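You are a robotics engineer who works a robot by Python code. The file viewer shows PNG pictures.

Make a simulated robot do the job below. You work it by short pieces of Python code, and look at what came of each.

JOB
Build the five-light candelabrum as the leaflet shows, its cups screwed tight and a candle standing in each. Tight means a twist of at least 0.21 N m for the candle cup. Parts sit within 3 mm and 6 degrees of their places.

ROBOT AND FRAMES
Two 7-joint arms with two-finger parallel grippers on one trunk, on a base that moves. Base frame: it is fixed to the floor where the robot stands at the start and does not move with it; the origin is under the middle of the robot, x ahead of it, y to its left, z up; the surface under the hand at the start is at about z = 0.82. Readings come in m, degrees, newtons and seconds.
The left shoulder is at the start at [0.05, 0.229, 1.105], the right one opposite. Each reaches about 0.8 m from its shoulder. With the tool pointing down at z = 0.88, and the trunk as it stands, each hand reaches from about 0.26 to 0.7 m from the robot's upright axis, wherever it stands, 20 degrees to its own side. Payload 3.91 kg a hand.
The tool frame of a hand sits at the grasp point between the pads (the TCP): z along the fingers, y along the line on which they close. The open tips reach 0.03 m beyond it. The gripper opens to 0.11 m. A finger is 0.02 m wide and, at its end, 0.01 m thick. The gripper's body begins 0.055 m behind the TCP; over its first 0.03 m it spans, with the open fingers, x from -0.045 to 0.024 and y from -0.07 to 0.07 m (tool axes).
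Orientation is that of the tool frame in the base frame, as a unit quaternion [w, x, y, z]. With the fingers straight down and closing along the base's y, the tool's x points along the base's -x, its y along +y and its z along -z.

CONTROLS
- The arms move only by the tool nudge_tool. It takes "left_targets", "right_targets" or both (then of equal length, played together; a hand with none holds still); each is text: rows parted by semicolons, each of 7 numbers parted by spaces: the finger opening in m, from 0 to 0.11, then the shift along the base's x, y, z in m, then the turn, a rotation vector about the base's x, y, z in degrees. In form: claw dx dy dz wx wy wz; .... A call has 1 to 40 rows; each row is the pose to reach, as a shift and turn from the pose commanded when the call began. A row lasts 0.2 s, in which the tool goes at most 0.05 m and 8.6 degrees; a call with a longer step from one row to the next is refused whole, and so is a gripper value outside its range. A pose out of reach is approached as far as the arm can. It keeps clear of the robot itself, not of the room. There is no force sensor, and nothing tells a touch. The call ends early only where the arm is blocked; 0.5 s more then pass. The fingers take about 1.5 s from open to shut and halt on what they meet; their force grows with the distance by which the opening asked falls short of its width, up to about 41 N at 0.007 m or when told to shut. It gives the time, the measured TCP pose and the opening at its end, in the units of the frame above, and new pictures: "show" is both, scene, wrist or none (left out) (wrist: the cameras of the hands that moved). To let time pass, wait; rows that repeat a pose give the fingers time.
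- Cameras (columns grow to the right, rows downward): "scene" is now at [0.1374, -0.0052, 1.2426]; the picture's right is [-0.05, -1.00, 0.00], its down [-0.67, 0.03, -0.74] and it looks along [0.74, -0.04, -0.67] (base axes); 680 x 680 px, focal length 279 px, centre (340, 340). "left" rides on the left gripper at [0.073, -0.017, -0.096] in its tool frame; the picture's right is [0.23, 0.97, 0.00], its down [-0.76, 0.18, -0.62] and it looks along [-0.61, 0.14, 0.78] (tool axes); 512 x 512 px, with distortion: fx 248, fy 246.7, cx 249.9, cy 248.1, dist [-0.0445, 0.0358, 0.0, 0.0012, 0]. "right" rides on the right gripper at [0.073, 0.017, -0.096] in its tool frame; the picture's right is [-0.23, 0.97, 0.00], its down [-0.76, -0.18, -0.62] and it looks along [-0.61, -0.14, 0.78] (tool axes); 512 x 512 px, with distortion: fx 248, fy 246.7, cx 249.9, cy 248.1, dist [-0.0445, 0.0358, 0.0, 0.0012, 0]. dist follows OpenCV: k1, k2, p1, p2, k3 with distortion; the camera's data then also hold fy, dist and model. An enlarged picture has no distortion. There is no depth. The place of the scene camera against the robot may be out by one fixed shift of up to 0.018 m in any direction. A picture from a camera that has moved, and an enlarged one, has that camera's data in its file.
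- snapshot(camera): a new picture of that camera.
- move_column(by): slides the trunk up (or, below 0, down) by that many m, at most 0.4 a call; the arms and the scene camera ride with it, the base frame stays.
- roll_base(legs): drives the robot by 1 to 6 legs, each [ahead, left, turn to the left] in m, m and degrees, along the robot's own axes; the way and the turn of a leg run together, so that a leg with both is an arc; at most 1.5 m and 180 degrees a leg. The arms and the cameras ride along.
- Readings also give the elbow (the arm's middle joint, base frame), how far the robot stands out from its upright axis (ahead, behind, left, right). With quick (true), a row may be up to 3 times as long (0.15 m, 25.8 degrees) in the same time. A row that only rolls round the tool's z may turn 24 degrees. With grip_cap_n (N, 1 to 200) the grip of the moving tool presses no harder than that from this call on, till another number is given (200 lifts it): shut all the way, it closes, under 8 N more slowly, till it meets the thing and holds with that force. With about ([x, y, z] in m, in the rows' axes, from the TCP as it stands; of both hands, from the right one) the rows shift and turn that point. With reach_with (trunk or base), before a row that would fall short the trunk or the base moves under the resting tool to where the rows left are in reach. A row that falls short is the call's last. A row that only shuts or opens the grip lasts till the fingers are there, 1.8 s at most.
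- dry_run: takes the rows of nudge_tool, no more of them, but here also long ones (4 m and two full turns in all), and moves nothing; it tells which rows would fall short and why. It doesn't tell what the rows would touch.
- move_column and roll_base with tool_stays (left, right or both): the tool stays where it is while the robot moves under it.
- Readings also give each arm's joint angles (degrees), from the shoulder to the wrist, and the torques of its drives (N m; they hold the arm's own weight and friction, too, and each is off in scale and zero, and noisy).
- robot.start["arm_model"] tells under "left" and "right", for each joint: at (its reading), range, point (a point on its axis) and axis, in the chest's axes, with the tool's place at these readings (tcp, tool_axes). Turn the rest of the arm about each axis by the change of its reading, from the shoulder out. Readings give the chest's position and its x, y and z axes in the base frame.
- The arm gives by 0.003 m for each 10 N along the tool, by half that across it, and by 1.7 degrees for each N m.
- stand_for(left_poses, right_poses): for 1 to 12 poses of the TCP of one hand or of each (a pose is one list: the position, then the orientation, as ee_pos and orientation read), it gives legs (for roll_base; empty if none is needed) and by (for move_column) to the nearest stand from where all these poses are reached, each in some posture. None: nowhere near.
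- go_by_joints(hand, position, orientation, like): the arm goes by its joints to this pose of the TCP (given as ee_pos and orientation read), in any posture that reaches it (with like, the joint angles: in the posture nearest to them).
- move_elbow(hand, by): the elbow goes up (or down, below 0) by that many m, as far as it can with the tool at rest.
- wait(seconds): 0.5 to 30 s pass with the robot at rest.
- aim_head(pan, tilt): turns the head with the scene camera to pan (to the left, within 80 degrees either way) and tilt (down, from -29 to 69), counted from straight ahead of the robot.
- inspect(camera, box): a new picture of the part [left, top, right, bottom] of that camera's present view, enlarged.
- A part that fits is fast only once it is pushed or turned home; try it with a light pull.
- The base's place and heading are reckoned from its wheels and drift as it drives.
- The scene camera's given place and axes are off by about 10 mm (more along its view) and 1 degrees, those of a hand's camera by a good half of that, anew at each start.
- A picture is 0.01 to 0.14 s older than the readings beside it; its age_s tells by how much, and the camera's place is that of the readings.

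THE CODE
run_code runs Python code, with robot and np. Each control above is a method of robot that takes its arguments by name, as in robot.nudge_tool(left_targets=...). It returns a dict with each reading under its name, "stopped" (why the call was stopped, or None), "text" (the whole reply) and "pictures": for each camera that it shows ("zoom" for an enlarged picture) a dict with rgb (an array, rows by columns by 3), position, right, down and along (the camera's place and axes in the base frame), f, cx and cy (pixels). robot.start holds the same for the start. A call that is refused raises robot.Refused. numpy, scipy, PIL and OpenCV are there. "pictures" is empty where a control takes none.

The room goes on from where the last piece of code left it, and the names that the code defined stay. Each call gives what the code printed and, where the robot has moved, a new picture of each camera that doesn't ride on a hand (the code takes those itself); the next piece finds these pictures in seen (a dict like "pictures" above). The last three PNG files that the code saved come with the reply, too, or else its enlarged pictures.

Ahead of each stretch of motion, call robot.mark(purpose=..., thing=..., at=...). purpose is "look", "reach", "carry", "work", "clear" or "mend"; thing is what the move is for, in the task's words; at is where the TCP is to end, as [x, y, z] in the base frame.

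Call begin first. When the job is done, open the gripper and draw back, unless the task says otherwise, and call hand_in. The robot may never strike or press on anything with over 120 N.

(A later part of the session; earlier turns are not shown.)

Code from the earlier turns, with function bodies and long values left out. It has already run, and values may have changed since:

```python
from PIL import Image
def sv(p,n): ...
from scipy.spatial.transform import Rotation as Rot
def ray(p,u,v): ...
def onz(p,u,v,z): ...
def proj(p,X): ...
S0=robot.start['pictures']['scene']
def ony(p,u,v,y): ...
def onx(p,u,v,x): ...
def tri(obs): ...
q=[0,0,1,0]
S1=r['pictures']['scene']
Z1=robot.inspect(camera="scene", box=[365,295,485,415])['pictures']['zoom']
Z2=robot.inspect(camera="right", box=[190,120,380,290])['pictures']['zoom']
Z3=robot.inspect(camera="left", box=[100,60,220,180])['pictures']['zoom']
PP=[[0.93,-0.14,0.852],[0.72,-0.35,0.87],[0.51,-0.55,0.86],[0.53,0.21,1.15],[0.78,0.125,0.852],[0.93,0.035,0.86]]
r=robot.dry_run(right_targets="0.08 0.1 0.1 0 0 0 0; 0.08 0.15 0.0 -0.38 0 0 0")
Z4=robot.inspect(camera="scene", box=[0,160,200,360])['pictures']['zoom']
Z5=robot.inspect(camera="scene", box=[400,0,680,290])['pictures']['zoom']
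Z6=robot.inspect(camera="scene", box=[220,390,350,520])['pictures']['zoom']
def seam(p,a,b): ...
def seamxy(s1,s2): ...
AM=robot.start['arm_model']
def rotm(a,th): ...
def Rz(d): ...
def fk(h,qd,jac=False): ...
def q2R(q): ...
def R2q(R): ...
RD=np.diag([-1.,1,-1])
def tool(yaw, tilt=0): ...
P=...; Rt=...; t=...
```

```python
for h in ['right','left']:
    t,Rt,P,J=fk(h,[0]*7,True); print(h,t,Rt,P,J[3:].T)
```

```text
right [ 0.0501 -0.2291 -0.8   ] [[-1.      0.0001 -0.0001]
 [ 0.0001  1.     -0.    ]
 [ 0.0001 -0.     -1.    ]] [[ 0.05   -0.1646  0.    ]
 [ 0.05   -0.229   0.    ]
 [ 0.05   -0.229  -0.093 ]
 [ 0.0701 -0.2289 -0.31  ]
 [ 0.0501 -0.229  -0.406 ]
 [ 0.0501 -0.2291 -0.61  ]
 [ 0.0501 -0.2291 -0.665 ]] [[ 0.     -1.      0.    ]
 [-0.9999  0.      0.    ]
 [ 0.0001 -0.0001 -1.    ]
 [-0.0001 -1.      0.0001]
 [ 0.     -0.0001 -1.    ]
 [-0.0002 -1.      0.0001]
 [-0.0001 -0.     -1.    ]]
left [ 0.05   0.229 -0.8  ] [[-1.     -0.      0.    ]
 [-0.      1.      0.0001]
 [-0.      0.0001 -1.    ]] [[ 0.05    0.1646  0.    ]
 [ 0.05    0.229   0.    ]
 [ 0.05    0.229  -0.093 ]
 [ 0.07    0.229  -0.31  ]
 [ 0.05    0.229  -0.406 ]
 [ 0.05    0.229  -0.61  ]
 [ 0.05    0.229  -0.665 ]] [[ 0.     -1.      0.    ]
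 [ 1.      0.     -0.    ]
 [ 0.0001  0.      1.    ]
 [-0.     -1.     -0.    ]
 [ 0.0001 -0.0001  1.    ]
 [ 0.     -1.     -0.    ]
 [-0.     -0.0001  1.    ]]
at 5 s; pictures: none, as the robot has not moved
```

```python
def Ry(d): return rotm([0,1,0],np.radians(d))
def Rx(d): return rotm([1,0,0],np.radians(d))
LIM=np.array(AM['right']['range'])
_q4=np.linspace(7.6,144,400)
_d4=np.array([np.linalg.norm(np.array([.02,0,-.31])+Ry(-a)@np.array([-.02,0,-.3])) for a in _q4])
def ik_all(h,stand,p,R,sw=np.arange(-180,180,10),marg=3):
    x,y,hd,cz=stand; B=Rz(hd); C=np.array([x,y,cz]); s=-1 if h=='right' else 1
    pl=B.T@(np.array(p)-C); Rl=B.T@R
    S=np.array([.05,s*.229,0]); W=pl-0.19*Rl[:,2]; v=W-S; d=np.linalg.norm(v)
    if d>_d4[0] or d<_d4[-1]: return []
    q4=np.interp(-d,-_d4,_q4); u=v/d
    e0=np.array([.02,0,-.31]); w0=e0+Ry(-q4)@np.array([-.02,0,-.3]); u0=w0/np.linalg.norm(w0)
    n0=e0-u0*(e0@u0); n0/=np.linalg.norm(n0); F0=np.stack([u0,n0,np.cross(u0,n0)],1)
    up=np.array([0,0,1.])-u*u[2]; up/=np.linalg.norm(up); side=np.cross(u,up)*(-s)  # outward
    out=[]
    for a in sw:
        n=up*np.cos(np.radians(a))+side*np.sin(np.radians(a))
        R3=np.stack([u,n,np.cross(u,n)],1)@F0.T
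        e=Rot.from_matrix(R3).as_euler('YXZ',degrees=True)
        Rw=(R3@Ry(-q4)).T@Rl@RD
        w=Rot.from_matrix(Rw).as_euler('ZYZ',degrees=True)
        for e_ in (e,np.array([e[0]+180,180-e[1],e[2]+180])):
            for w_ in (w,np.array([w[0]+180,-w[1],w[2]+180])):
                qq=np.array([-e_[0],s*e_[1],s*e_[2],q4,s*w_[0],-w_[1],s*w_[2]]); qq=(qq+180)%360-180
                if np.all(qq>=LIM[:,0]+marg) and np.all(qq<=LIM[:,1]-marg):
                    out.append(dict(sw=a,q=qq,S=C+B@S,E=C+B@(S+R3@e0),W=C+B@W,p=np.array(p),R=R))
    return out
# leaflet as point cloud
LEAF=np.array([[0.43+0.175*a,yy,0.82+0.257*a] for a in np.linspace(0,1,17) for yy in np.linspace(-0.497,-0.07,23)])
def segd(P,a,b):
    t=np.clip((P-a)@(b-a)/((b-a)@(b-a)),0,1); return np.linalg.norm(P-(a+t[:,None]*(b-a)),axis=1).min()
def boxd(P,p,R,lo,hi):
    L=(P-p)@R; d=np.maximum(np.maximum(np.array(lo)-L,L-np.array(hi)),0); return np.linalg.norm(d,axis=1).min()
def handd(P,p,R,h='right'):
    cy=0.017 if h=='right' else -0.017
    return min(boxd(P,p,R,[-.047,-.072,-.135],[.03,.072,-.055]),boxd(P,p,R,[0.03,cy-.028,-.125],[.098,cy+.028,-.075]),segd(P,p-0.135*R[:,2],p-0.19*R[:,2])-0.05)
def armd(P,s): return min(segd(P,s['S'],s['E'])-0.06,segd(P,s['E'],s['W'])-0.055)
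ROD=np.array([0.527,0.212])
sols=ik_all('right',(0,0,0,0),[0.4403,-0.4814,-0.0194],RD,sw=np.arange(-180,180,5)); print([(s['sw'],s['q'].round()) for s in sols if abs(s['q'][0]-121)<6])
def summ(h,st,p,R,obs=LEAF):
    ss=ik_all(h,st,p,R,sw=np.arange(-60,181,10))
    ok=[s for s in ss if armd(obs,s)>0.015 and s['E'][2]>0.92]
    if not ss: return '--'
    if not ok: return 'coll'
    return '%d..%d(q4 %d)'%(min(s['sw'] for s in ok),max(s['sw'] for s in ok),ok[0]['q'][3])
T=dict(spA=([0.872,-0.19,0.853],tool(-25,60)),spAput=([*ROD,0.89],tool(60,60)),spAhi=([*ROD,1.09],tool(60,60)),
 bar1=([0.79,0.10,0.845],tool(99,48)),bar1put=([0.527,0.19,0.93],tool(90,48)),bar1hi=([0.527,0.19,1.08],tool(90,48)),
 barrel=([0.51,-0.55,0.86],tool(-90,0)),barrelT=([0.51,-0.55,0.855],tool(20,55)),bar2=([0.944,-0.147,0.852],tool(90,0)),spB=([0.685,-0.33,0.87],tool(0,0)),
 pan1=([0.535,0.435,0.852],tool(0,0)),pan2=([0.73,0.365,0.852],tool(0,0)),pan3=([0.935,0.16,0.852],tool(0,0)),pan5=([0.696,-0.413,0.852],tool(0,0)),
 cup2=([0.935,0.035,0.865],tool(0,0)),cup4=([0.88,-0.25,0.865],tool(0,0)),cand5=([0.787,-0.502,0.93],tool(0,0)),candhi=([*ROD,1.21],tool(0,0)),candN=([0.437,0.212,1.19],tool(0,0)),candR=([0.527,0.06,1.14],tool(0,0)),cupL=([0.527,0.36,1.0],tool(0,0)))
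for st in [(0.14,-0.05,60,1.2),(0.14,-0.05,75,1.2),(0.14,-0.1,75,1.2),(0.14,-0.1,90,1.2),(0.14,-0.1,75,1.275),(0.14,-0.2,60,1.275)]:
    print(st); print('  ',{k:summ('right',st,*v) for k,v in T.items()})
```

```text
[(np.int64(-75), array([ 115.,   -8.,   92.,   79., -114.,  -96.,  -72.])), (np.int64(-75), array([115.,  -8.,  92.,  79.,  66.,  96., 108.])), (np.int64(-70), array([ 118.,   -8.,   96.,   79., -118.,  -93.,  -70.])), (np.int64(-70), array([118.,  -8.,  96.,  79.,  62.,  93., 110.])), (np.int64(-65), array([ 121.,   -8.,  101.,   79., -122.,  -90.,  -69.])), (np.int64(-65), array([121.,  -8., 101.,  79.,  58.,  90., 111.])), (np.int64(-60), array([ 125.,   -7.,  105.,   79., -126.,  -88.,  -67.])), (np.int64(-60), array([125.,  -7., 105.,  79.,  54.,  88., 113.])), (np.int64(95), array([ 127.,   69., -108.,   79.,  100., -108.,   10.])), (np.int64(100), array([ 118.,   69.,  -96.,   79.,   96., -112.,   10.]))]
(0.14, -0.05, 60, 1.2)
   {'spA': '-60..40(q4 95)', 'spAput': '60..60(q4 129)', 'spAhi': '--', 'bar1': '-60..60(q4 74)', 'bar1put': '30..50(q4 133)', 'bar1hi': '--', 'barrel': '120..150(q4 84)', 'barrelT': '-60..160(q4 64)', 'bar2': '-60..60(q4 27)', 'spB': '-60..0(q4 103)', 'pan1': '40..180(q4 26)', 'pan2': '--', 'pan3': '--', 'pan5': '-60..0(q4 87)', 'cup2': '-50..30(q4 14)', 'cup4': '-60..70(q4 58)', 'cand5': '-60..80(q4 47)', 'candhi': '50..90(q4 100)', 'candN': '30..90(q4 109)', 'candR': '50..100(q4 133)', 'cupL': '40..120(q4 74)'}
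(0.14, -0.05, 75, 1.2)
   {'spA': '-60..30(q4 96)', 'spAput': '60..170(q4 136)', 'spAhi': '--', 'bar1': '-60..50(q4 79)', 'bar1put': '--', 'bar1hi': '--', 'barrel': '-50..160(q4 67)', 'barrelT': '110..150(q4 36)', 'bar2': '-60..60(q4 31)', 'spB': '-60..-10(q4 96)', 'pan1': '-50..180(q4 61)', 'pan2': '-60..180(q4 46)', 'pan3': '--', 'pan5': 'coll', 'cup2': '-60..80(q4 39)', 'cup4': '-60..70(q4 55)', 'cand5': '-60..100(q4 16)', 'candhi': '50..90(q4 112)', 'candN': '50..90(q4 121)', 'candR': '--', 'cupL': '50..120(q4 93)'}
(0.14, -0.1, 75, 1.2)
   {'spA': '-60..40(q4 98)', 'spAput': '60..60(q4 131)', 'spAhi': '--', 'bar1': '-60..60(q4 78)', 'bar1put': '-50..60(q4 136)', 'bar1hi': '--', 'barrel': '110..160(q4 82)', 'barrelT': '-60..150(q4 60)', 'bar2': '-60..70(q4 36)', 'spB': '-60..0(q4 104)', 'pan1': '-60..180(q4 37)', 'pan2': '--', 'pan3': '--', 'pan5': '-60..0(q4 87)', 'cup2': '-60..70(q4 31)', 'cup4': '-60..70(q4 61)', 'cand5': '20..80(q4 47)', 'candhi': '50..90(q4 103)', 'candN': '50..90(q4 111)', 'candR': '50..100(q4 136)', 'cupL': '50..120(q4 79)'}
(0.14, -0.1, 90, 1.2)
   {'spA': '-50..10(q4 95)', 'spAput': '60..160(q4 137)', 'spAhi': '--', 'bar1': '-60..60(q4 78)', 'bar1put': '--', 'bar1hi': '--', 'barrel': '-60..150(q4 63)', 'barrelT': '110..140(q4 28)', 'bar2': '-50..-20(q4 25)', 'spB': 'coll', 'pan1': '-60..180(q4 64)', 'pan2': '-60..180(q4 48)', 'pan3': '--', 'pan5': '-60..-60(q4 73)', 'cup2': '-60..70(q4 37)', 'cup4': '30..70(q4 51)', 'cand5': '--', 'candhi': '-30..90(q4 114)', 'candN': '50..90(q4 123)', 'candR': '--', 'cupL': '-60..120(q4 95)'}
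(0.14, -0.1, 75, 1.275)
   {'spA': '20..40(q4 84)', 'spAput': '60..180(q4 117)', 'spAhi': '--', 'bar1': '-60..70(q4 64)', 'bar1put': '60..180(q4 126)', 'bar1hi': '--', 'barrel': '-60..170(q4 73)', 'barrelT': '90..150(q4 42)', 'bar2': '--', 'spB': '-60..10(q4 96)', 'pan1': '--', 'pan2': '--', 'pan3': '--', 'pan5': 'coll', 'cup2': '--', 'cup4': '0..90(q4 50)', 'cand5': '-60..110(q4 38)', 'candhi': '50..100(q4 111)', 'candN': '50..100(q4 118)', 'candR': '--', 'cupL': '50..140(q4 76)'}
(0.14, -0.2, 60, 1.275)
   {'spA': '40..60(q4 74)', 'spAput': '50..180(q4 91)', 'spAhi': '50..180(q4 114)', 'bar1': '30..70(q4 38)', 'bar1put': '50..180(q4 100)', 'bar1hi': '50..180(q4 114)', 'barrel': '-50..180(q4 108)', 'barrelT': '-60..170(q4 91)', 'bar2': '--', 'spB': '-60..40(q4 107)', 'pan1': '--', 'pan2': '--', 'pan3': '--', 'pan5': '-60..30(q4 98)', 'cup2': '--', 'cup4': '-60..90(q4 53)', 'cand5': '-60..100(q4 75)', 'candhi': '40..100(q4 69)', 'candN': '30..100(q4 77)', 'candR': '50..110(q4 112)', 'cupL': '--'}
at 5 s; pictures: none, as the robot has not moved
```

```python
def show(h,st,p,R,obs=LEAF,step=10):
    ss=ik_all(h,st,p,R,sw=np.arange(-100,181,step))
    seen_=set()
    for s in ss:
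        key=(s['sw'],round(s['q'][0]))
        if key in seen_ : continue
        seen_.add(key)
        print('   sw',s['sw'],s['q'].round().astype(int),'E',s['E'].round(2),'clr %.3f'%armd(obs,s))
for st in [(0.14,-0.1,45,1.275),(0.14,-0.1,20,1.275)]:
    print(st,'spB'); show('right',st,[0.685,-0.33,0.87],tool(90,0),step=15)
    print(st,'pan5'); show('right',st,[0.696,-0.413,0.852],tool(90,0),step=15)
    print(st,'rod'); show('right',st,[*ROD,1.05],tool(90,0),step=15)
```

```text
(0.14, -0.1, 45, 1.275) spB
   sw -100 [ 63   5 111 100 -60 -78  22] E [ 0.56 -0.07  1.13] clr -0.030
   sw -85 [ 74  10 120 100 -68 -68  16] E [ 0.59 -0.07  1.18] clr -0.003
   sw -70 [ 83  16 127 100 -75 -57  12] E [ 0.61 -0.09  1.23] clr 0.012
   sw -55 [ 92  23 134 100 -83 -45   9] E [ 0.63 -0.12  1.27] clr 0.018
   sw -40 [101  32 140 100 -92 -34   9] E [ 0.64 -0.17  1.31] clr 0.021
   sw -10 [ -61  130  -32  100 -132  -12   31] E [ 0.63 -0.27  1.35] clr 0.021
   sw 5 [-51 120 -30 100 152  -9  99] E [ 0.62 -0.33  1.35] clr 0.020
   sw 20 [-38 110 -33 100 110 -18 132] E [ 0.6  -0.38  1.34] clr 0.016
   sw 35 [-11 102 -49 100  95 -30 138] E [ 0.57 -0.43  1.32] clr 0.011
   sw 50 [  56   99 -105  100   86  -41  138] E [ 0.54 -0.46  1.29] clr 0.003
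   sw 65 [ 103  105 -141  100   78  -53  136] E [ 0.51 -0.49  1.24] clr -0.009
   sw 80 [-58  65  31 100  70 -64 132] E [ 0.47 -0.49  1.2 ] clr -0.026
   sw 95 [-46  56  30 100  63 -75 127] E [ 0.44 -0.49  1.15] clr -0.044
   sw 110 [-37  46  33 100  54 -85 121] E [ 0.42 -0.47  1.1 ] clr -0.046
   sw 125 [-28  37  37 100  45 -94 113] E [ 0.4  -0.44  1.05] clr -0.051
   sw 125 [ 152  143 -143  100   45  -94  113] E [ 0.4  -0.44  1.05] clr -0.051
   sw 140 [ -20   28   42  100   34 -101  104] E [ 0.39 -0.39  1.02] clr -0.046
   sw 155 [ -11   20   49  100   22 -107   94] E [ 0.39 -0.34  0.99] clr -0.046
   sw 170 [  -2   13   56  100    9 -110   82] E [ 0.4  -0.29  0.98] clr -0.045
(0.14, -0.1, 45, 1.275) pan5
   sw -100 [ 60  20 116  88 -62 -76  17] E [ 0.6  -0.14  1.13] clr -0.023
   sw -85 [ 70  25 124  88 -71 -66  12] E [ 0.62 -0.15  1.17] clr 0.005
   sw -70 [ 79  31 130  88 -80 -56   9] E [ 0.64 -0.17  1.21] clr 0.020
   sw -55 [ 88  38 136  88 -90 -45   8] E [ 0.65 -0.2   1.25] clr 0.026
   sw -40 [  97   46  141   88 -102  -35   10] E [ 0.65 -0.24  1.29] clr 0.027
   sw -10 [ -62  117  -35   88 -149  -17   38] E [ 0.62 -0.34  1.32] clr 0.024
   sw 5 [ 134   71  142   88  -16   16 -104] E [ 0.6  -0.38  1.33] clr 0.020
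   sw 5 [ -46  109  -38   88  -16   16 -104] E [ 0.6  -0.38  1.33] clr 0.020
   sw 20 [162  78 126  88 127 -22 103] E [ 0.57 -0.43  1.32] clr 0.014
   sw 20 [-18 102 -54  88 127 -22 103] E [ 0.57 -0.43  1.32] clr 0.014
   sw 35 [  39   99 -100   88  107  -31  114] E [ 0.54 -0.46  1.3 ] clr 0.005
   sw 50 [  86  104 -135   88   94  -42  117] E [ 0.51 -0.49  1.27] clr -0.008
   sw 80 [-59  60  35  88  74 -63 114] E [ 0.45 -0.5   1.18] clr -0.039
   sw 95 [-48  51  37  88  65 -72 110] E [ 0.42 -0.49  1.14] clr -0.053
   sw 95 [ 132  129 -143   88   65  -72  110] E [ 0.42 -0.49  1.14] clr -0.053
   sw 110 [-39  43  41  88  55 -82 105] E [ 0.41 -0.47  1.1 ] clr -0.050
   sw 110 [ 141  137 -139   88   55  -82  105] E [ 0.41 -0.47  1.1 ] clr -0.050
   sw 125 [-30  36  46  88  45 -90  98] E [ 0.4  -0.44  1.06] clr -0.050
   sw 140 [-21  29  52  88  34 -97  90] E [ 0.4  -0.4   1.02] clr -0.045
   sw 155 [ -11   23   59   88   22 -102   80] E [ 0.4  -0.36  1.  ] clr -0.046
   sw 170 [  -1   19   66   88    9 -104   70] E [ 0.42 -0.31  0.99] clr -0.053
(0.14, -0.1, 45, 1.275) rod
   sw 35 [ 119    4 -141   84  -46   52    6] E [ 0.54 -0.03  1.41] clr 0.249
   sw 50 [ 112   11 -129   84  119  -61 -167] E [ 0.57 -0.05  1.38] clr 0.225
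   sw 65 [ 103   16 -116   84  106  -70 -162] E [ 0.59 -0.06  1.34] clr 0.194
   sw 80 [  94   19 -101   84   94  -80 -160] E [ 0.61 -0.07  1.29] clr 0.153
   sw 95 [  83   20  -87   84   83  -90 -161] E [ 0.61 -0.08  1.24] clr 0.104
   sw 110 [  73   18  -72   84   72 -100 -163] E [ 0.6  -0.08  1.19] clr 0.056
   sw 125 [  64   14  -58   84   60 -110 -167] E [ 0.57 -0.07  1.15] clr 0.018
(0.14, -0.1, 20, 1.275) spB
   sw -85 [ 72 -19 106  86 -74 -68  37] E [ 0.5  -0.12  1.18] clr -0.025
   sw -70 [ 82 -15 120  86 -83 -57  35] E [ 0.52 -0.14  1.22] clr -0.009
   sw -55 [ 90  -9 133  86 -94 -47  35] E [ 0.54 -0.16  1.26] clr 0.001
   sw 50 [  95   55 -141   86   98  -44  136] E [ 0.53 -0.47  1.28] clr -0.001
   sw 65 [  80   62 -117   86   87  -54  137] E [ 0.5  -0.49  1.24] clr -0.011
   sw 80 [ 58  64 -87  86  77 -64 135] E [ 0.48 -0.51  1.19] clr -0.025
   sw 95 [ 38  61 -57  86  67 -74 132] E [ 0.46 -0.51  1.15] clr -0.040
   sw 110 [ 24  54 -35  86  57 -83 127] E [ 0.44 -0.49  1.11] clr -0.052
   sw 125 [ 17  45 -18  86  47 -92 120] E [ 0.42 -0.47  1.07] clr -0.052
   sw 140 [ 15  35  -6  86  35 -98 112] E [ 0.4  -0.43  1.03] clr -0.047
   sw 155 [  15   25    6   86   23 -103  103] E [ 0.4  -0.39  1.01] clr -0.045
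   sw 170 [  17   15   16   86    9 -106   93] E [ 0.39 -0.34  0.99] clr -0.046
(0.14, -0.1, 20, 1.275) pan5
   sw -100 [ 62  -7  97  77 -65 -75  35] E [ 0.52 -0.19  1.13] clr -0.047
   sw -85 [ 71  -5 110  77 -75 -66  32] E [ 0.54 -0.19  1.17] clr -0.025
   sw -70 [ 80  -1 122  77 -86 -57  30] E [ 0.55 -0.21  1.21] clr -0.008
   sw -55 [ 87   5 134  77 -98 -47  30] E [ 0.57 -0.23  1.24] clr 0.003
   sw 50 [  88   63 -135   77  102  -44  119] E [ 0.5  -0.5   1.25] clr -0.011
   sw 65 [  69   68 -106   77   90  -53  120] E [ 0.48 -0.52  1.22] clr -0.023
   sw 80 [ 45  67 -72  77  79 -63 119] E [ 0.46 -0.53  1.18] clr -0.038
   sw 95 [ 26  62 -43  77  68 -72 116] E [ 0.43 -0.52  1.14] clr -0.048
   sw 110 [ 17  55 -23  77  58 -80 112] E [ 0.42 -0.51  1.1 ] clr -0.046
   sw 125 [ 13  46  -8  77  47 -88 106] E [ 0.4  -0.48  1.07] clr -0.048
   sw 140 [ 12  37   4  77  35 -94  99] E [ 0.4  -0.45  1.04] clr -0.047
   sw 155 [ 14  28  15  77  22 -98  91] E [ 0.4  -0.41  1.02] clr -0.047
   sw 170 [  18   19   25   77    9 -101   81] E [ 0.4  -0.37  1.  ] clr -0.048
(0.14, -0.1, 20, 1.275) rod
   sw 80 [  91  -20 -100   48  -82   83   -3] E [ 0.49 -0.08  1.28] clr 0.169
   sw 95 [ 84 -19 -89  48 -96  89  -3] E [ 0.49 -0.09  1.25] clr 0.146
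at 5 s; pictures: none, as the robot has not moved
```

```python
F1=robot.inspect(camera="right", box=[70,205,200,335])['pictures']['zoom']; sv(F1,'a.png')
F2=robot.inspect(camera="right", box=[335,165,475,305])['pictures']['zoom']; sv(F2,'b.png')
F3=robot.inspect(camera="right", box=[95,60,195,200])['pictures']['zoom']; sv(F3,'c.png')
for F in (F1,F2,F3): print({k:v for k,v in F.items() if k!='rgb'},F['rgb'].shape)
```

```text
{'position': array([ 0.4958, -0.3403,  1.3525]), 'right': array([ 0.2235,  0.9748, -0.0019]), 'down': array([ 0.7618, -0.1734,  0.6241]), 'along': array([ 0.608 , -0.1409, -0.7814]), 'f': 955.1, 'cx': 704.6, 'cy': 169.8, 'age_s': 0.132} (512, 512, 3)
{'position': array([ 0.4958, -0.3403,  1.3525]), 'right': array([ 0.2235,  0.9748, -0.0019]), 'down': array([ 0.7618, -0.1734,  0.6241]), 'along': array([ 0.608 , -0.1409, -0.7814]), 'f': 891.4, 'cx': -305.7, 'cy': 303.9, 'age_s': 0.132} (512, 512, 3)
{'position': array([ 0.4958, -0.3403,  1.3525]), 'right': array([ 0.2235,  0.9748, -0.0019]), 'down': array([ 0.7618, -0.1734,  0.6241]), 'along': array([ 0.608 , -0.1409, -0.7814]), 'f': 885.7, 'cx': 635.7, 'cy': 685.3, 'age_s': 0.132} (512, 512, 3)
at 5 s; pictures: a.png, b.png, c.png
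```

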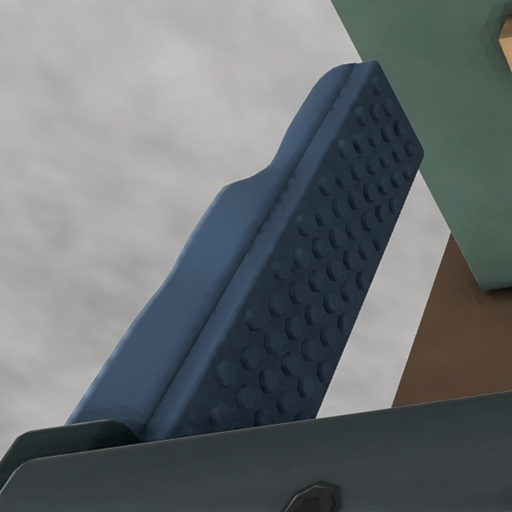

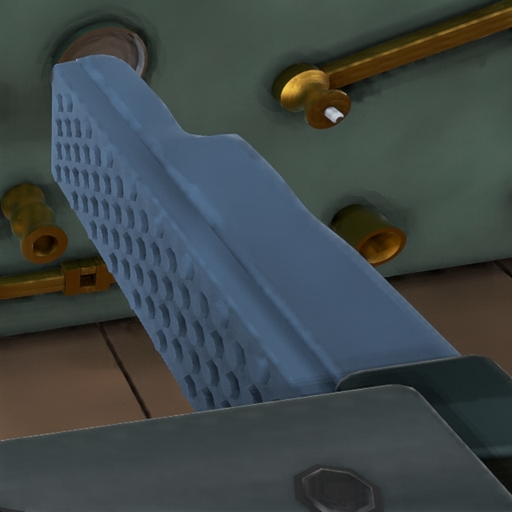

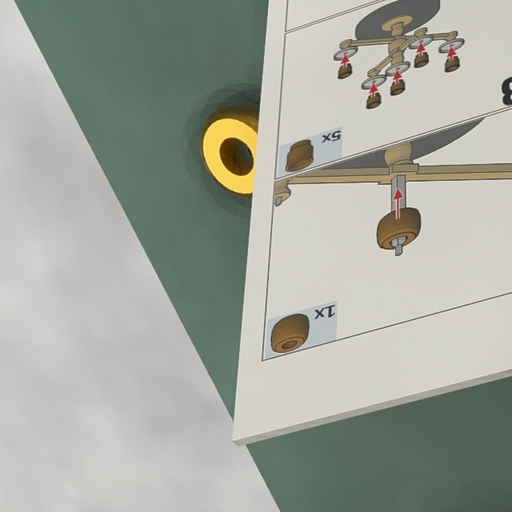

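```python
st1=robot.snapshot(camera='right'); print(st1.keys())
pR=np.array([0.5697,-0.3565,1.256]); RR=q2R([0,-0.002,1,0])
print(RR.T@(np.array(F1['position'])-pR), RR.T@F1['right'],RR.T@F1['down'],RR.T@F1['along'])
from PIL import ImageDraw
def overlay(p,polys,name,pts=None,scale=1):
    im=Image.fromarray(p['rgb']).convert('RGB')
    if scale!=1: im=im.resize((im.width*scale,im.height*scale),Image.BICUBIC)
    d=ImageDraw.Draw(im)
    for k,P in enumerate(polys):
        uv=(np.atleast_2d(proj(p,P))+0.0)*scale
        if len(uv)>1: d.line([tuple(x) for x in uv],fill=(255,0,0),width=1)
        else: d.ellipse([uv[0,0]-2,uv[0,1]-2,uv[0,0]+2,uv[0,1]+2],outline=(255,0,0))
    if name: im.save(name)
    return im
def fing(s,w=0.055): return np.array([[.01,s*w,-.05],[.01,s*w,.03],[-.01,s*w,.03],[-.01,s*w,-.05]])
overlay(F1,[pR+fing(-1)@RR.T,pR+fing(1)@RR.T],'a.png'); overlay(F2,[pR+fing(-1)@RR.T,pR+fing(1)@RR.T],'b.png')
print('leaf TR',tri([(F3,236,441),(S0,621,221),(S1,679,349)]))
print('leaf TL',tri([(Z1,448,366),(S0,367,228)]))
```

```text
dict_keys(['stopped', 'text', 'taken', 'pictures'])
[ 0.0738  0.0165 -0.0965] [-0.2274  0.9739  0.0019] [-0.7611 -0.1764 -0.6241] [-0.6074 -0.1433  0.7814]
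leaf TR (array([ 0.5853, -0.489 ,  1.0797]), [0.0059, 0.0021, 0.0053])
leaf TL (array([ 0.5799, -0.0688,  1.0797]), [0.0001, 0.0001])
at 5 s; pictures: a.png, b.png
```

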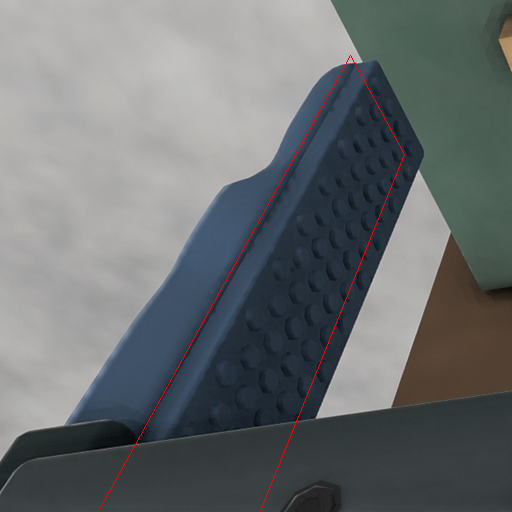

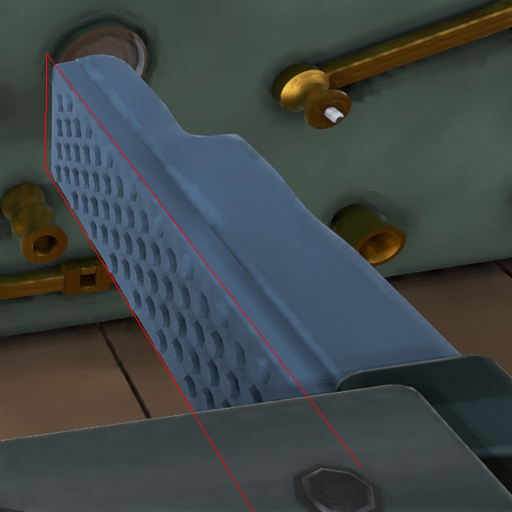

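```python
LEAF=np.array([[0.425+0.163*a,yy,0.82+0.262*a] for a in np.linspace(0,1,17) for yy in np.linspace(-0.497,-0.066,23)])
def cyl(x,y,z0,z1,r,n=8):
    return np.array([[x+r*np.cos(a),y+r*np.sin(a),z] for z in np.linspace(z0,z1,max(2,int((z1-z0)/0.015)+1)) for a in np.arange(n)*2*np.pi/n])
def barcloud(a,b,z0):
    a=np.array(a);b=np.array(b)
    return np.vstack([cyl(*a,z0,z0+0.04,0.014),cyl(*b,z0,z0+0.04,0.014),[[*a,z0+.05],[*b,z0+.05]]]+[cyl(*(a+(b-a)*t),z0,z0+0.015,0.008,4) for t in np.linspace(0,1,16)])
OBJ=dict(leaf=LEAF,rod=cyl(*ROD,0.86,1.05,0.007,4),foot=cyl(*ROD,0.82,0.85,0.1,24),
 spA=cyl(.872,-.19,.82,.873,.015),spB=cyl(.685,-.33,.82,.873,.015),barrel=cyl(.51,-.548,.82,.86,.021),
 cup1=cyl(.656,-.005,.82,.856,.016),cup2=cyl(.94,.035,.82,.856,.016),cup3=cyl(.882,-.092,.82,.856,.016),cup4=cyl(.88,-.25,.82,.856,.016),cup5=cyl(.70,-.256,.82,.856,.016),
 pan1=cyl(.535,.44,.82,.83,.03),pan2=cyl(.73,.368,.82,.83,.03),pan3=cyl(.935,.16,.82,.83,.03),pan4=cyl(.781,-.145,.82,.83,.03),pan5=cyl(.696,-.413,.82,.83,.03),
 bar1=barcloud([.76,.27],[.81,-.024],.82),bar2=barcloud([.944,-.05],[.944,-.244],.82))
for i in range(5): OBJ['cand%d'%(i+1)]=cyl(.7875,-.26-.0605*i,.82,.968,.011)
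def cloud(*excl): return np.vstack([v for k,v in OBJ.items() if k not in excl])
def handclr(p,R,P):
    lowest=min((p+R@np.array(c))[2] for c in [[-.047,.07,-.055],[-.047,-.07,-.055],[.098,.045,-.075],[.098,-.01,-.075],[.098,0,-.125]])-0.82
    return min(handd(P,np.array(p),R),lowest)
def best(st,p,R,P,h='right',swr=(35,111)):
    ss=[s for s in ik_all(h,st,p,R,sw=np.arange(swr[0],swr[1],15),marg=8) if (s['q'][2]<0 if h=='right' else s['q'][2]<0) and s['q'][1]<88 and s['q'][3]>20]
    ss=[(armd(P,s),s) for s in ss]
    return sorted(set((int(s['sw']),round(c,3)) for c,s in ss if c>0.02))
P=cloud('spA')
G=np.array([.872,-.19,.848])
for tilt,flip in [(52,0),(45,1)]:
    print(tilt,flip,{yaw:round(handclr(G-0.012*tool(yaw,tilt)[:,2],tool(yaw,tilt)@Rz(180*flip),P),3) for yaw in range(-90,100,15)})
import itertools,time
t0=time.time()
for yb,hd,cz in itertools.product([-0.1,0,0.1,0.2],[15,30,45,60],[1.15,1.275]):
    st=(0.14,yb,hd,cz); o={}
    for yaw in [-60,-45,-30]:
        R=tool(yaw,52); b=best(st,G-0.012*R[:,2],R,P)
        if b:o[yaw]=b
    if not o: continue
    pl=[yaw for yaw in range(-30,151,20) if best(st,[*ROD,1.09],tool(yaw,52),LEAF) and best(st,[*ROD,0.895],tool(yaw,52),LEAF)]
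    print(st,o,'place',pl)
print(time.time()-t0)
```

```text
52 0 {-90: np.float64(0.0), -75: np.float64(0.0), -60: np.float64(0.001), -45: np.float64(0.004), -30: np.float64(0.021), -15: np.float64(0.007), 0: np.float64(0.0), 15: np.float64(-0.012), 30: np.float64(-0.04), 45: np.float64(-0.046), 60: np.float64(-0.047), 75: np.float64(-0.012), 90: np.float64(0.002)}
45 1 {-90: np.float64(0.001), -75: np.float64(0.005), -60: np.float64(0.008), -45: np.float64(0.016), -30: np.float64(0.01), -15: np.float64(0.007), 0: np.float64(0.0), 15: np.float64(-0.014), 30: np.float64(-0.041), 45: np.float64(-0.047), 60: np.float64(-0.032), 75: np.float64(-0.009), 90: np.float64(0.002)}
(0.14, -0.1, 45, 1.275) {-60: [(50, np.float64(0.039)), (65, np.float64(0.024))], -45: [(50, np.float64(0.043)), (65, np.float64(0.027))], -30: [(50, np.float64(0.038)), (65, np.float64(0.021))]} place [-30, -10, 10, 30, 50, 130, 150]
(0.14, -0.1, 60, 1.275) {-60: [(35, np.float64(0.053)), (50, np.float64(0.053)), (65, np.float64(0.045))], -45: [(50, np.float64(0.06)), (65, np.float64(0.041))], -30: [(50, np.float64(0.048)), (65, np.float64(0.027))]} place [-30, -10, 10, 30, 50, 130, 150]
(0.14, 0, 45, 1.275) {-60: [(50, np.float64(0.045)), (65, np.float64(0.025))], -45: [(50, np.float64(0.039))], -30: [(50, np.float64(0.027))]} place [-30, -10, 10, 30, 150]
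(0.14, 0, 60, 1.275) {-60: [(35, np.float64(0.053)), (50, np.float64(0.053)), (65, np.float64(0.034))], -45: [(35, np.float64(0.063)), (50, np.float64(0.045))], -30: [(35, np.float64(0.046)), (50, np.float64(0.028))]} place [-30, -10, 10, 130, 150]
(0.14, 0.1, 45, 1.275) {-60: [(35, np.float64(0.052)), (50, np.float64(0.034))], -45: [(35, np.float64(0.041)), (50, np.float64(0.023))], -30: [(35, np.float64(0.026))]} place [-30, -10, 150]
(0.14, 0.1, 60, 1.275) {-60: [(35, np.float64(0.053)), (50, np.float64(0.04))], -45: [(35, np.float64(0.045))]} place [-30]
(0.14, 0.2, 45, 1.275) {-60: [(35, np.float64(0.034))], -45: [(35, np.float64(0.022))]} place []
(0.14, 0.2, 60, 1.275) {-60: [(35, np.float64(0.038))]} place []
0.6998460292816162
at 5 s; pictures: none, as the robot has not moved
```

```python
def pr(st,name,p,R,P=LEAF,sws=(50,65,80),h='right'):
    ss=[s for s in ik_all(h,st,p,R,sw=np.array(sws),marg=0) if s['q'][2]<0 and s['q'][1]<92]
    print(name,'|',' '.join('sw%d%s c%.3f'%(s['sw'],s['q'].round().astype(int).tolist(),armd(P,s)) for s in ss))
st=(0.14,-0.1,50,1.275)
R=tool(-30,52); pr(st,'spA',G-0.012*R[:,2],R,cloud('spA'),(45,55))
for yaw in (-30,10,50,90):
    pr(st,'hi%d'%yaw,[*ROD,1.09],tool(yaw,52),sws=(65,)); pr(st,'lo%d'%yaw,[*ROD,.895],tool(yaw,52),sws=(65,))
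pr(st,'bar1',[0.787,0.115,0.84],tool(99,50),cloud('bar1'),(50,65))
pr(st,'bar1b',[0.783,0.135,0.84],tool(-81,50),cloud('bar1'),(50,65))
for yaw in (0,90,180,-90):
    pr(st,'b1hi%d'%yaw,[*ROD,1.07],tool(yaw,50),sws=(65,)); pr(st,'b1lo%d'%yaw,[*ROD,.93],tool(yaw,50),sws=(65,))
for yaw,tl in ((20,50),(-20,50),(-90,0),(0,0)):
    R=tool(yaw,tl);print(round(handclr(np.array([.51,-.548,.85]),R,cloud('barrel')),3),end=' '); pr(st,'barrel%d'%yaw,[.51,-.548,.85],R,cloud('barrel'),(50,80,110))
pr(st,'spB',[.685,-.33,.87],tool(90,0),cloud('spB'),(40,50,65))
pr(st,'pan5',[.696,-.413,.852],tool(90,0),cloud('pan5'),(40,50,65))
pr(st,'cup5',[.70,-.256,.865],tool(90,0),cloud('cup5'),(40,50,65))
pr(st,'rod',[*ROD,1.05],tool(90,0))
```

```text
spA | sw45[75, 61, -132, 78, 34, -63, -39] c0.047 sw45[75, 61, -132, 78, -146, 63, 141] c0.047 sw55[63, 64, -114, 78, 29, -66, -45] c0.038 sw55[63, 64, -114, 78, -151, 66, 135] c0.038
hi-30 | sw65[99, 0, -115, 77, 81, -115, -29] c0.188 sw65[99, 0, -115, 77, -99, 115, 151] c0.188
lo-30 | sw65[75, -10, -127, 53, 71, -99, -28] c0.130 sw65[75, -10, -127, 53, -109, 99, 152] c0.130
hi10 | sw65[103, 11, -116, 105, 59, -101, -45] c0.189 sw65[103, 11, -116, 105, -121, 101, 135] c0.189
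lo10 | sw65[80, 3, -129, 85, 43, -89, -36] c0.101 sw65[80, 3, -129, 85, -137, 89, 144] c0.101
hi50 | sw65[107, 29, -122, 123, 35, -74, -67] c0.161 sw65[107, 29, -122, 123, -145, 74, 113] c0.161
lo50 | sw65[80, 20, -132, 103, 10, -70, -54] c0.046
hi90 | sw65[111, 45, -129, 122, 31, -28, -103] c0.121 sw65[111, 45, -129, 122, -149, 28, 77] c0.121
lo90 | sw65[79, 37, -127, 101, -16, -27, -74] c-0.011
bar1 | sw50[65, 42, -120, 40, 12, 41, -114] c0.032 sw65[58, 43, -101, 40, -9, 41, -106] c0.016
bar1b | 
b1hi0 | sw65[100, 8, -117, 98, 65, -102, -40] c0.183 sw65[100, 8, -117, 98, -115, 102, 140] c0.183
b1lo0 | sw65[84, 2, -126, 85, 54, -93, -34] c0.123 sw65[84, 2, -126, 85, -126, 93, 146] c0.123
b1hi90 | sw65[108, 44, -128, 120, 31, -29, -104] c0.111 sw65[108, 44, -128, 120, -149, 29, 76] c0.111
b1lo90 | sw65[85, 39, -128, 107, -3, -28, -83] c0.014
b1hi180 | sw65[96, 26, -118, 64, 157, -81, 70] c0.149 sw65[96, 26, -118, 64, -23, 81, -110] c0.149
b1lo180 | sw65[77, 18, -117, 46, 153, -80, 59] c0.063 sw65[77, 18, -117, 46, -27, 80, -121] c0.063
b1hi-90 | 
b1lo-90 | 
0.011 barrel20 | 
0.0 barrel-20 | 
0.004 barrel-90 | 
0.0 barrel0 | 
spB | 
pan5 | 
cup5 | 
rod | sw50[114, 17, -131, 90, 117, -59, -163] c0.217 sw50[114, 17, -131, 90, -63, 59, 17] c0.217 sw65[105, 23, -117, 90, 105, -69, -159] c0.186 sw65[105, 23, -117, 90, -75, 69, 21] c0.186 sw80[94, 27, -102, 90, 94, -80, -157] c0.147 sw80[94, 27, -102, 90, -86, 80, 23] c0.147
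at 5 s; pictures: none, as the robot has not moved
```

```python
stn=(0.128,0.123,0.2,1.275)
for tl in (0,20,35):
    pr(stn,'t%d'%tl,[0.57,-0.28,1.25],tool(-80,tl),sws=(45,55,65))
# path at stand A with constant swivel
stA=(0.14,-0.1,50,1.275)
def slerpR(R0,R1,t): return Rot.from_rotvec(Rot.from_matrix(R1@R0.T).as_rotvec()*t).as_matrix()@R0
B=Rz(50); p0=np.array([0.14,-0.1,0])+B@np.array([0.442,-0.403,1.25]); print(p0)
R1=tool(-30,52); p1=G-0.012*R1[:,2]
for t in np.linspace(0,1,6):
    pr(stA,'%.1f'%t,p0+(p1-0.06*R1[:,2]-p0)*t,slerpR(tool(-30,20),R1,t),cloud('spA'),(45,55))
```

```text
t0 | 
t20 | sw65[152, 53, -145, 100, 103, -92, -71] c0.293 sw65[152, 53, -145, 100, -77, 92, 109] c0.293
t35 | sw65[147, 52, -139, 106, 89, -99, -63] c0.271 sw65[147, 52, -139, 106, -91, 99, 117] c0.271
[ 0.7328 -0.0205  1.25  ]
0.0 | 
0.2 | 
0.4 | 
0.6 | 
0.8 | 
1.0 | sw45[89, 61, -144, 92, 37, -71, -34] c0.038 sw45[89, 61, -144, 92, -143, 71, 146] c0.038 sw55[78, 66, -127, 92, 32, -75, -40] c0.033 sw55[78, 66, -127, 92, -148, 75, 140] c0.033
at 5 s; pictures: none, as the robot has not moved
```

```python
def simpath(h,st,q0,poses,null=0.0):
    x,y,hd,cz=st;B=Rz(hd);C=np.array([x,y,cz]);q=np.array(q0,float);out=[]
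    mid=LIM.mean(1);half=(LIM[:,1]-LIM[:,0])/2
    for p,R in poses:
        pl=B.T@(np.array(p)-C);Rl=B.T@R
        for it in range(30):
            t,Rt,P,J=fk(h,q,True)
            e=np.r_[pl-t,Rot.from_matrix(Rl@Rt.T).as_rotvec()]
            if np.linalg.norm(e)<2e-4: break
            u=(q-mid)/half
            w=1/(1+ (np.abs(u)>0.85)*((np.abs(u)-0.85)/0.03)**2)
            dq=w*(J.T@np.linalg.solve((J*w)@J.T+1e-5*np.eye(6),e))
            s=min(1,0.03/np.abs(dq).max()); q=np.clip(q+np.degrees(dq*s),LIM[:,0],LIM[:,1])
        t,Rt,P=fk(h,q)
        out.append(dict(q=q.copy(),S=C+B@P[1],E=C+B@P[3],W=C+B@P[5],p=C+B@t,R=B@Rt,err=np.linalg.norm(pl-t)))
    return out
def swiv(s):
    u=s['W']-s['S'];u/=np.linalg.norm(u);up=np.array([0,0,1.])-u*u[2];up/=np.linalg.norm(up);side=np.cross(u,up);e=s['E']-s['S']
    return np.degrees(np.arctan2(e@side,e@up))
def rep(out,P,every=1):
    for i,s in enumerate(out):
        if i%every==0 or i==len(out)-1: print(i,s['p'].round(3),s['q'].round().astype(int).tolist(),'E',s['E'].round(2),'sw %d arm %.3f hand %.3f err %.3f'%(swiv(s),armd(P,s),handclr(s['p'],s['R'],P),s['err']))
def line(pa,Ra,pb,Rb,n): return [(np.array(pa)+(np.array(pb)-np.array(pa))*t,slerpR(Ra,Rb,t)) for t in np.linspace(0,1,n+1)[1:]]
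Rs=tool(-30,25); ps=np.array([0.76,-0.03,1.22])
pr(stA,'start',ps,Rs,sws=(60,70,80,90))
q0=[s['q'] for s in ik_all('right',stA,ps,Rs,sw=np.array([70]),marg=0) if s['q'][5]<0 and s['q'][2]<0][0]
pre=p1-0.06*R1[:,2]+[0,0,0.02]
way=line(ps,Rs,pre,R1,16)+line(pre,R1,p1,R1,4)
o=simpath('right',stA,q0,way); rep(o,cloud('spA'),2)
up=p1+[0,0,0.05]-0.04*R1[:,2]; hi=np.array([*ROD,1.10]);Rh=tool(10,52); via=np.array([0.72,0.0,1.1])
way=line(p1,R1,up,R1,3)+line(up,R1,via,tool(-10,52),10)+line(via,tool(-10,52),hi,Rh,10)+line(hi,Rh,[*ROD,0.895],Rh,8)
o2=simpath('right',stA,o[-1]['q'],way); rep(o2,cloud('spA'),2)
```

```text
start | sw70[143, 57, -139, 100, 92, -94, -70] c0.219 sw70[143, 57, -139, 100, -88, 94, 110] c0.219 sw80[132, 62, -122, 100, 85, -102, -70] c0.200 sw80[132, 62, -122, 100, -95, 102, 110] c0.200 sw90[116, 65, -101, 100, 79, -109, -72] c0.177 sw90[116, 65, -101, 100, -101, 109, 108] c0.177
0 [ 0.764 -0.038  1.201] [141, 60, -139, 102, 87, -93, -69] E [ 0.62 -0.29  1.4 ] sw 70 arm 0.214 hand 0.168 err 0.000
2 [ 0.772 -0.055  1.162] [137, 64, -140, 106, 79, -92, -66] E [ 0.63 -0.3   1.37] sw 71 arm 0.202 hand 0.137 err 0.000
4 [ 0.78  -0.071  1.124] [132, 67, -140, 108, 71, -90, -63] E [ 0.63 -0.31  1.35] sw 71 arm 0.174 hand 0.114 err 0.000
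6 [ 0.787 -0.088  1.085] [126, 69, -141, 109, 63, -88, -60] E [ 0.64 -0.31  1.33] sw 70 arm 0.134 hand 0.096 err 0.000
8 [ 0.795 -0.104  1.047] [119, 71, -141, 109, 55, -85, -57] E [ 0.64 -0.31  1.32] sw 68 arm 0.096 hand 0.075 err 0.000
10 [ 0.803 -0.12   1.008] [112, 70, -141, 107, 49, -82, -52] E [ 0.64 -0.31  1.3 ] sw 64 arm 0.066 hand 0.070 err 0.000
12 [ 0.811 -0.137  0.97 ] [104, 69, -142, 103, 43, -78, -47] E [ 0.65 -0.3   1.29] sw 59 arm 0.049 hand 0.054 err 0.000
14 [ 0.819 -0.153  0.932] [95, 66, -142, 98, 38, -75, -41] E [ 0.65 -0.28  1.27] sw 52 arm 0.042 hand 0.055 err 0.000
16 [ 0.833 -0.168  0.898] [89, 63, -142, 91, 36, -71, -37] E [ 0.65 -0.27  1.26] sw 46 arm 0.044 hand 0.034 err 0.000
18 [ 0.854 -0.179  0.87 ] [83, 60, -142, 82, 36, -64, -36] E [ 0.65 -0.25  1.24] sw 41 arm 0.050 hand 0.023 err 0.000
19 [ 0.864 -0.185  0.855] [80, 58, -142, 78, 37, -61, -35] E [ 0.65 -0.24  1.23] sw 38 arm 0.051 hand 0.021 err 0.000
0 [ 0.855 -0.18   0.88 ] [85, 61, -142, 84, 36, -65, -37] E [ 0.65 -0.26  1.25] sw 42 arm 0.053 hand 0.021 err 0.000
2 [ 0.837 -0.17   0.93 ] [95, 67, -142, 95, 36, -73, -42] E [ 0.65 -0.29  1.27] sw 51 arm 0.051 hand 0.036 err 0.000
4 [ 0.813 -0.136  0.964] [100, 68, -142, 104, 35, -80, -44] E [ 0.65 -0.29  1.28] sw 57 arm 0.034 hand 0.041 err 0.000
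6 [ 0.79  -0.102  0.998] [106, 66, -142, 111, 37, -85, -46] E [ 0.65 -0.28  1.3 ] sw 60 arm 0.019 hand 0.024 err 0.000
8 [ 0.767 -0.068  1.032] [111, 63, -141, 116, 40, -89, -48] E [ 0.65 -0.27  1.31] sw 62 arm 0.033 hand 0.029 err 0.000
10 [ 0.743 -0.034  1.066] [116, 58, -141, 120, 45, -91, -48] E [ 0.65 -0.25  1.34] sw 62 arm 0.067 hand 0.028 err 0.000
12 [ 0.72 -0.    1.1 ] [122, 52, -140, 122, 51, -92, -48] E [ 0.64 -0.22  1.37] sw 61 arm 0.109 hand 0.043 err 0.000
14 [0.681 0.042 1.1  ] [121, 41, -139, 122, 57, -91, -42] E [ 0.63 -0.17  1.39] sw 55 arm 0.133 hand 0.049 err 0.000
16 [0.643 0.085 1.1  ] [121, 30, -138, 121, 62, -89, -38] E [ 0.61 -0.11  1.4 ] sw 50 arm 0.151 hand 0.080 err 0.000
18 [0.604 0.127 1.1  ] [121, 19, -137, 117, 67, -87, -36] E [ 0.58 -0.06  1.42] sw 46 arm 0.145 hand 0.048 err 0.000
20 [0.565 0.17  1.1  ] [121, 9, -135, 112, 71, -84, -36] E [ 0.55 -0.02  1.42] sw 42 arm 0.150 hand 0.056 err 0.000
22 [0.527 0.212 1.1  ] [120, 1, -132, 106, 75, -83, -38] E [0.52 0.01 1.42] sw 40 arm 0.165 hand 0.080 err 0.000
24 [0.527 0.212 1.049] [112, -1, -135, 103, 69, -83, -34] E [0.52 0.03 1.38] sw 42 arm 0.129 hand 0.049 err 0.000
26 [0.527 0.212 0.997] [103, -2, -136, 99, 63, -84, -31] E [0.53 0.04 1.33] sw 45 arm 0.101 hand 0.019 err 0.000
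28 [0.527 0.212 0.946] [95, -2, -138, 93, 57, -84, -30] E [0.53 0.05 1.29] sw 49 arm 0.081 hand 0.006 err 0.000
30 [0.527 0.212 0.895] [86, -3, -139, 85, 52, -83, -30] E [0.52 0.05 1.24] sw 52 arm 0.068 hand 0.000 err 0.000
at 5 s; pictures: none, as the robot has not moved
```

```python
pb=Rz(50).T@(ps-np.array([0.14,-0.1,0])); Rb=Rz(50).T@Rs
pw=Rz(0.2)@pb+np.array([0.128,0.123,0.0]); Rw=Rz(0.2)@Rb
pw[2]=1.24
qq=[s['q'] for s in ik_all('right',stn,pw,Rw,sw=np.array([75]),marg=0) if s['q'][5]<0 and s['q'][2]<0][0]
print(pw,qq)
robot.mark(purpose="reach",thing="first spacer",at=[float(x) for x in p1])
try:
    r=robot.go_by_joints(hand='right',position=[float(x) for x in pw],orientation=R2q(Rw),like=[float(x) for x in qq]); print(r['text'])
    R2=robot.snapshot(camera='right')['pictures']['right']; sv(R2,'a.png')
except robot.Refused as e: print('refused',e)
```

```text
[ 0.5816 -0.3054  1.24  ] [ 140.2527   59.0096 -131.233    98.2776   90.073   -99.3526  -71.717 ]
refused it found no way there; nothing moved
at 5 s; pictures: scene
```

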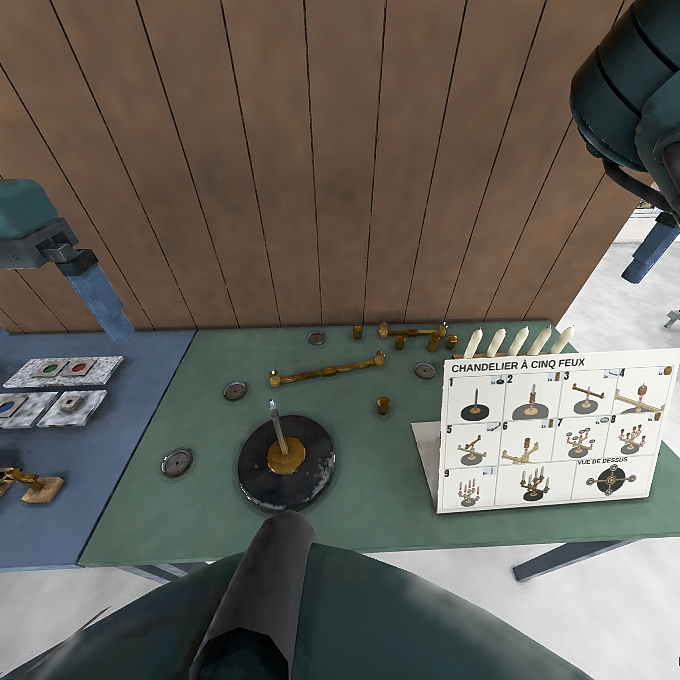

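```python
Rb1=tool(99,50); pb1=np.array([0.785,0.123,0.828])-0.018*Rb1[:,2]
for st in [stA,(0.14,-0.1,50,1.2),(0.14,0,50,1.275),(0.14,0.0,50,1.2),(0.14,-0.05,65,1.275),(0.14,-0.05,65,1.2)]:
    print(st); pr(st,'bar1',pb1,Rb1,cloud('bar1'),(25,35,45,55))
# straight joint paths from the present posture
qn=np.array([121.2,-7.6,100.4,79.4,58.7,90.5,110.9])
def jdev(qa,qb):
    T_=np.array([fk('right',qa+(qb-qa)*t)[0] for t in np.linspace(0,1,21)])
    return max(segd(t[None],T_[0],T_[-1]) for t in T_), T_[:,2].min()-min(T_[0,2],T_[-1,2])
res=[]
for x,y,z,yaw,tl in itertools.product([.55,.65,.75,.85],[-.45,-.3,-.1,.1],[1.2,1.3,1.45],[-80,-40,0],[25,52,80]):
    for s in ik_all('right',stn,[x,y,z],tool(yaw,tl),sw=np.array([80,110,140]),marg=5):
        if s['q'][2]<-20 and s['q'][1]<88:
            d=jdev(qn,s['q']); res.append((round(d[0],3),round(d[1],3),x,y,z,yaw,tl,s['sw'],s['q'].round().tolist()))
res.sort()
for a in res[:8]: print(a)
for a in [a for a in res if a[-1][5]<0][:8]: print(a)
```

```text
(0.14, -0.1, 50, 1.275)
bar1 | sw35[70, 39, -137, 41, -149, -43, 58] c0.043 sw35[70, 39, -137, 41, 31, 43, -122] c0.043 sw45[67, 42, -125, 41, -162, -41, 63] c0.038 sw45[67, 42, -125, 41, 18, 41, -117] c0.038 sw55[63, 43, -113, 41, 5, 41, -112] c0.028
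(0.14, -0.1, 50, 1.2)
bar1 | sw45[84, 50, -136, 60, -163, -36, 67] c0.030 sw45[84, 50, -136, 60, 17, 36, -113] c0.030 sw55[78, 53, -122, 60, 1, 35, -104] c0.017
(0.14, 0, 50, 1.275)
bar1 | sw35[70, 54, -135, 53, -152, -44, 50] c0.059 sw35[70, 54, -135, 53, 28, 44, -130] c0.059 sw45[64, 57, -120, 53, 14, 42, -124] c0.050 sw55[56, 59, -105, 53, 0, 42, -117] c0.039
(0.14, 0.0, 50, 1.2)
bar1 | sw45[87, 64, -138, 69, 13, 38, -119] c0.039 sw55[76, 68, -120, 69, -3, 38, -110] c0.023
(0.14, -0.05, 65, 1.275)
bar1 | sw25[71, 68, -142, 61, -137, -43, 39] c0.075 sw25[71, 68, -142, 61, 43, 43, -141] c0.075 sw35[60, 71, -123, 61, -150, -40, 45] c0.075 sw35[60, 71, -123, 61, 30, 40, -135] c0.075 sw45[45, 73, -100, 61, 16, 38, -127] c0.069 sw55[28, 73, -76, 61, 1, 37, -119] c0.054
(0.14, -0.05, 65, 1.2)
bar1 | sw45[91, 82, -142, 76, 14, 35, -122] c0.047 sw55[44, 84, -88, 76, -3, 34, -111] c0.031
(np.float64(0.18), np.float64(0.0), 0.75, -0.45, 1.45, -80, 80, np.int64(140), [100.0, 26.0, -42.0, 30.0, 152.0, 83.0, 56.0])
(np.float64(0.182), np.float64(0.0), 0.75, -0.3, 1.2, -80, 80, np.int64(140), [61.0, 20.0, -35.0, 63.0, 139.0, 103.0, 72.0])
(np.float64(0.184), np.float64(0.0), 0.65, -0.1, 1.2, -40, 80, np.int64(140), [42.0, 20.0, -43.0, 117.0, 142.0, 108.0, 55.0])
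(np.float64(0.185), np.float64(0.0), 0.75, -0.1, 1.45, -80, 80, np.int64(140), [103.0, -13.0, -35.0, 20.0, 134.0, 109.0, 64.0])
(np.float64(0.188), np.float64(0.0), 0.65, -0.45, 1.45, -80, 80, np.int64(140), [83.0, 43.0, -32.0, 74.0, 154.0, 102.0, 42.0])
(np.float64(0.195), np.float64(0.0), 0.75, -0.3, 1.45, -80, 80, np.int64(140), [94.0, 15.0, -38.0, 46.0, 143.0, 102.0, 53.0])
(np.float64(0.201), np.float64(0.0), 0.75, -0.1, 1.2, -40, 80, np.int64(140), [51.0, 15.0, -42.0, 93.0, 146.0, 95.0, 60.0])
(np.float64(0.211), np.float64(0.0), 0.75, -0.3, 1.3, -80, 80, np.int64(140), [71.0, 20.0, -35.0, 63.0, 140.0, 105.0, 62.0])
(np.float64(0.368), np.float64(0.0), 0.65, -0.45, 1.45, -80, 80, np.int64(140), [83.0, 43.0, -32.0, 74.0, -26.0, -102.0, -138.0])
(np.float64(0.396), np.float64(0.0), 0.85, -0.45, 1.2, 0, 80, np.int64(140), [67.0, 44.0, -25.0, 34.0, 93.0, -31.0, 127.0])
(np.float64(0.4), np.float64(0.0), 0.75, -0.45, 1.45, -80, 80, np.int64(140), [100.0, 26.0, -42.0, 30.0, -28.0, -83.0, -124.0])
(np.float64(0.402), np.float64(0.0), 0.75, -0.3, 1.2, -40, 80, np.int64(140), [40.0, 35.0, -21.0, 96.0, -19.0, -74.0, -126.0])
(np.float64(0.407), np.float64(0.0), 0.75, -0.3, 1.45, -80, 80, np.int64(140), [94.0, 15.0, -38.0, 46.0, -37.0, -102.0, -127.0])
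(np.float64(0.408), np.float64(0.0), 0.65, -0.1, 1.2, 0, 80, np.int64(140), [25.0, 35.0, -21.0, 131.0, 0.0, -70.0, -140.0])
(np.float64(0.409), np.float64(0.0), 0.75, -0.1, 1.2, 0, 80, np.int64(140), [38.0, 31.0, -27.0, 109.0, 2.0, -59.0, -141.0])
(np.float64(0.42), np.float64(0.0), 0.85, -0.1, 1.2, 0, 80, np.int64(140), [52.0, 24.0, -33.0, 82.0, 4.0, -46.0, -143.0])
at 5 s; pictures: none, as the robot has not moved
```

```python
done=False
for tl,pos,sw in [(52,[0.59,-0.33,1.23],85),(25,[0.5816,-0.3054,1.24],75),(52,[0.65,-0.33,1.23],90),(65,[0.68,-0.33,1.23],110)]:
    Rw=tool(-80,tl)
    c=[s['q'] for s in ik_all('right',stn,pos,Rw,sw=np.array([sw]),marg=0) if s['q'][5]>0 and s['q'][2]<0]
    print(tl,pos,c)
    if not c: continue
    try:
        r=robot.go_by_joints(hand='right',position=pos,orientation=R2q(Rw),like=[float(x) for x in c[0]]); print(r['text']); done=True
        R2=robot.snapshot(camera='right')['pictures']['right']; sv(R2,'a.png'); break
    except robot.Refused as e: print('refused',e)
```

```text
52 [0.59, -0.33, 1.23] []
25 [0.5816, -0.3054, 1.24] [array([ 140.1932,   58.9848, -131.1837,   98.2252,  -89.9091,   99.4322,
        108.4549])]
refused it found no way there; nothing moved
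52 [0.65, -0.33, 1.23] [array([ 101.0888,   54.25  ,  -92.6746,   90.6267, -134.2595,  114.8363,
        102.0835])]
refused it found no way there; nothing moved
65 [0.68, -0.33, 1.23] []
at 5 s; pictures: scene
```

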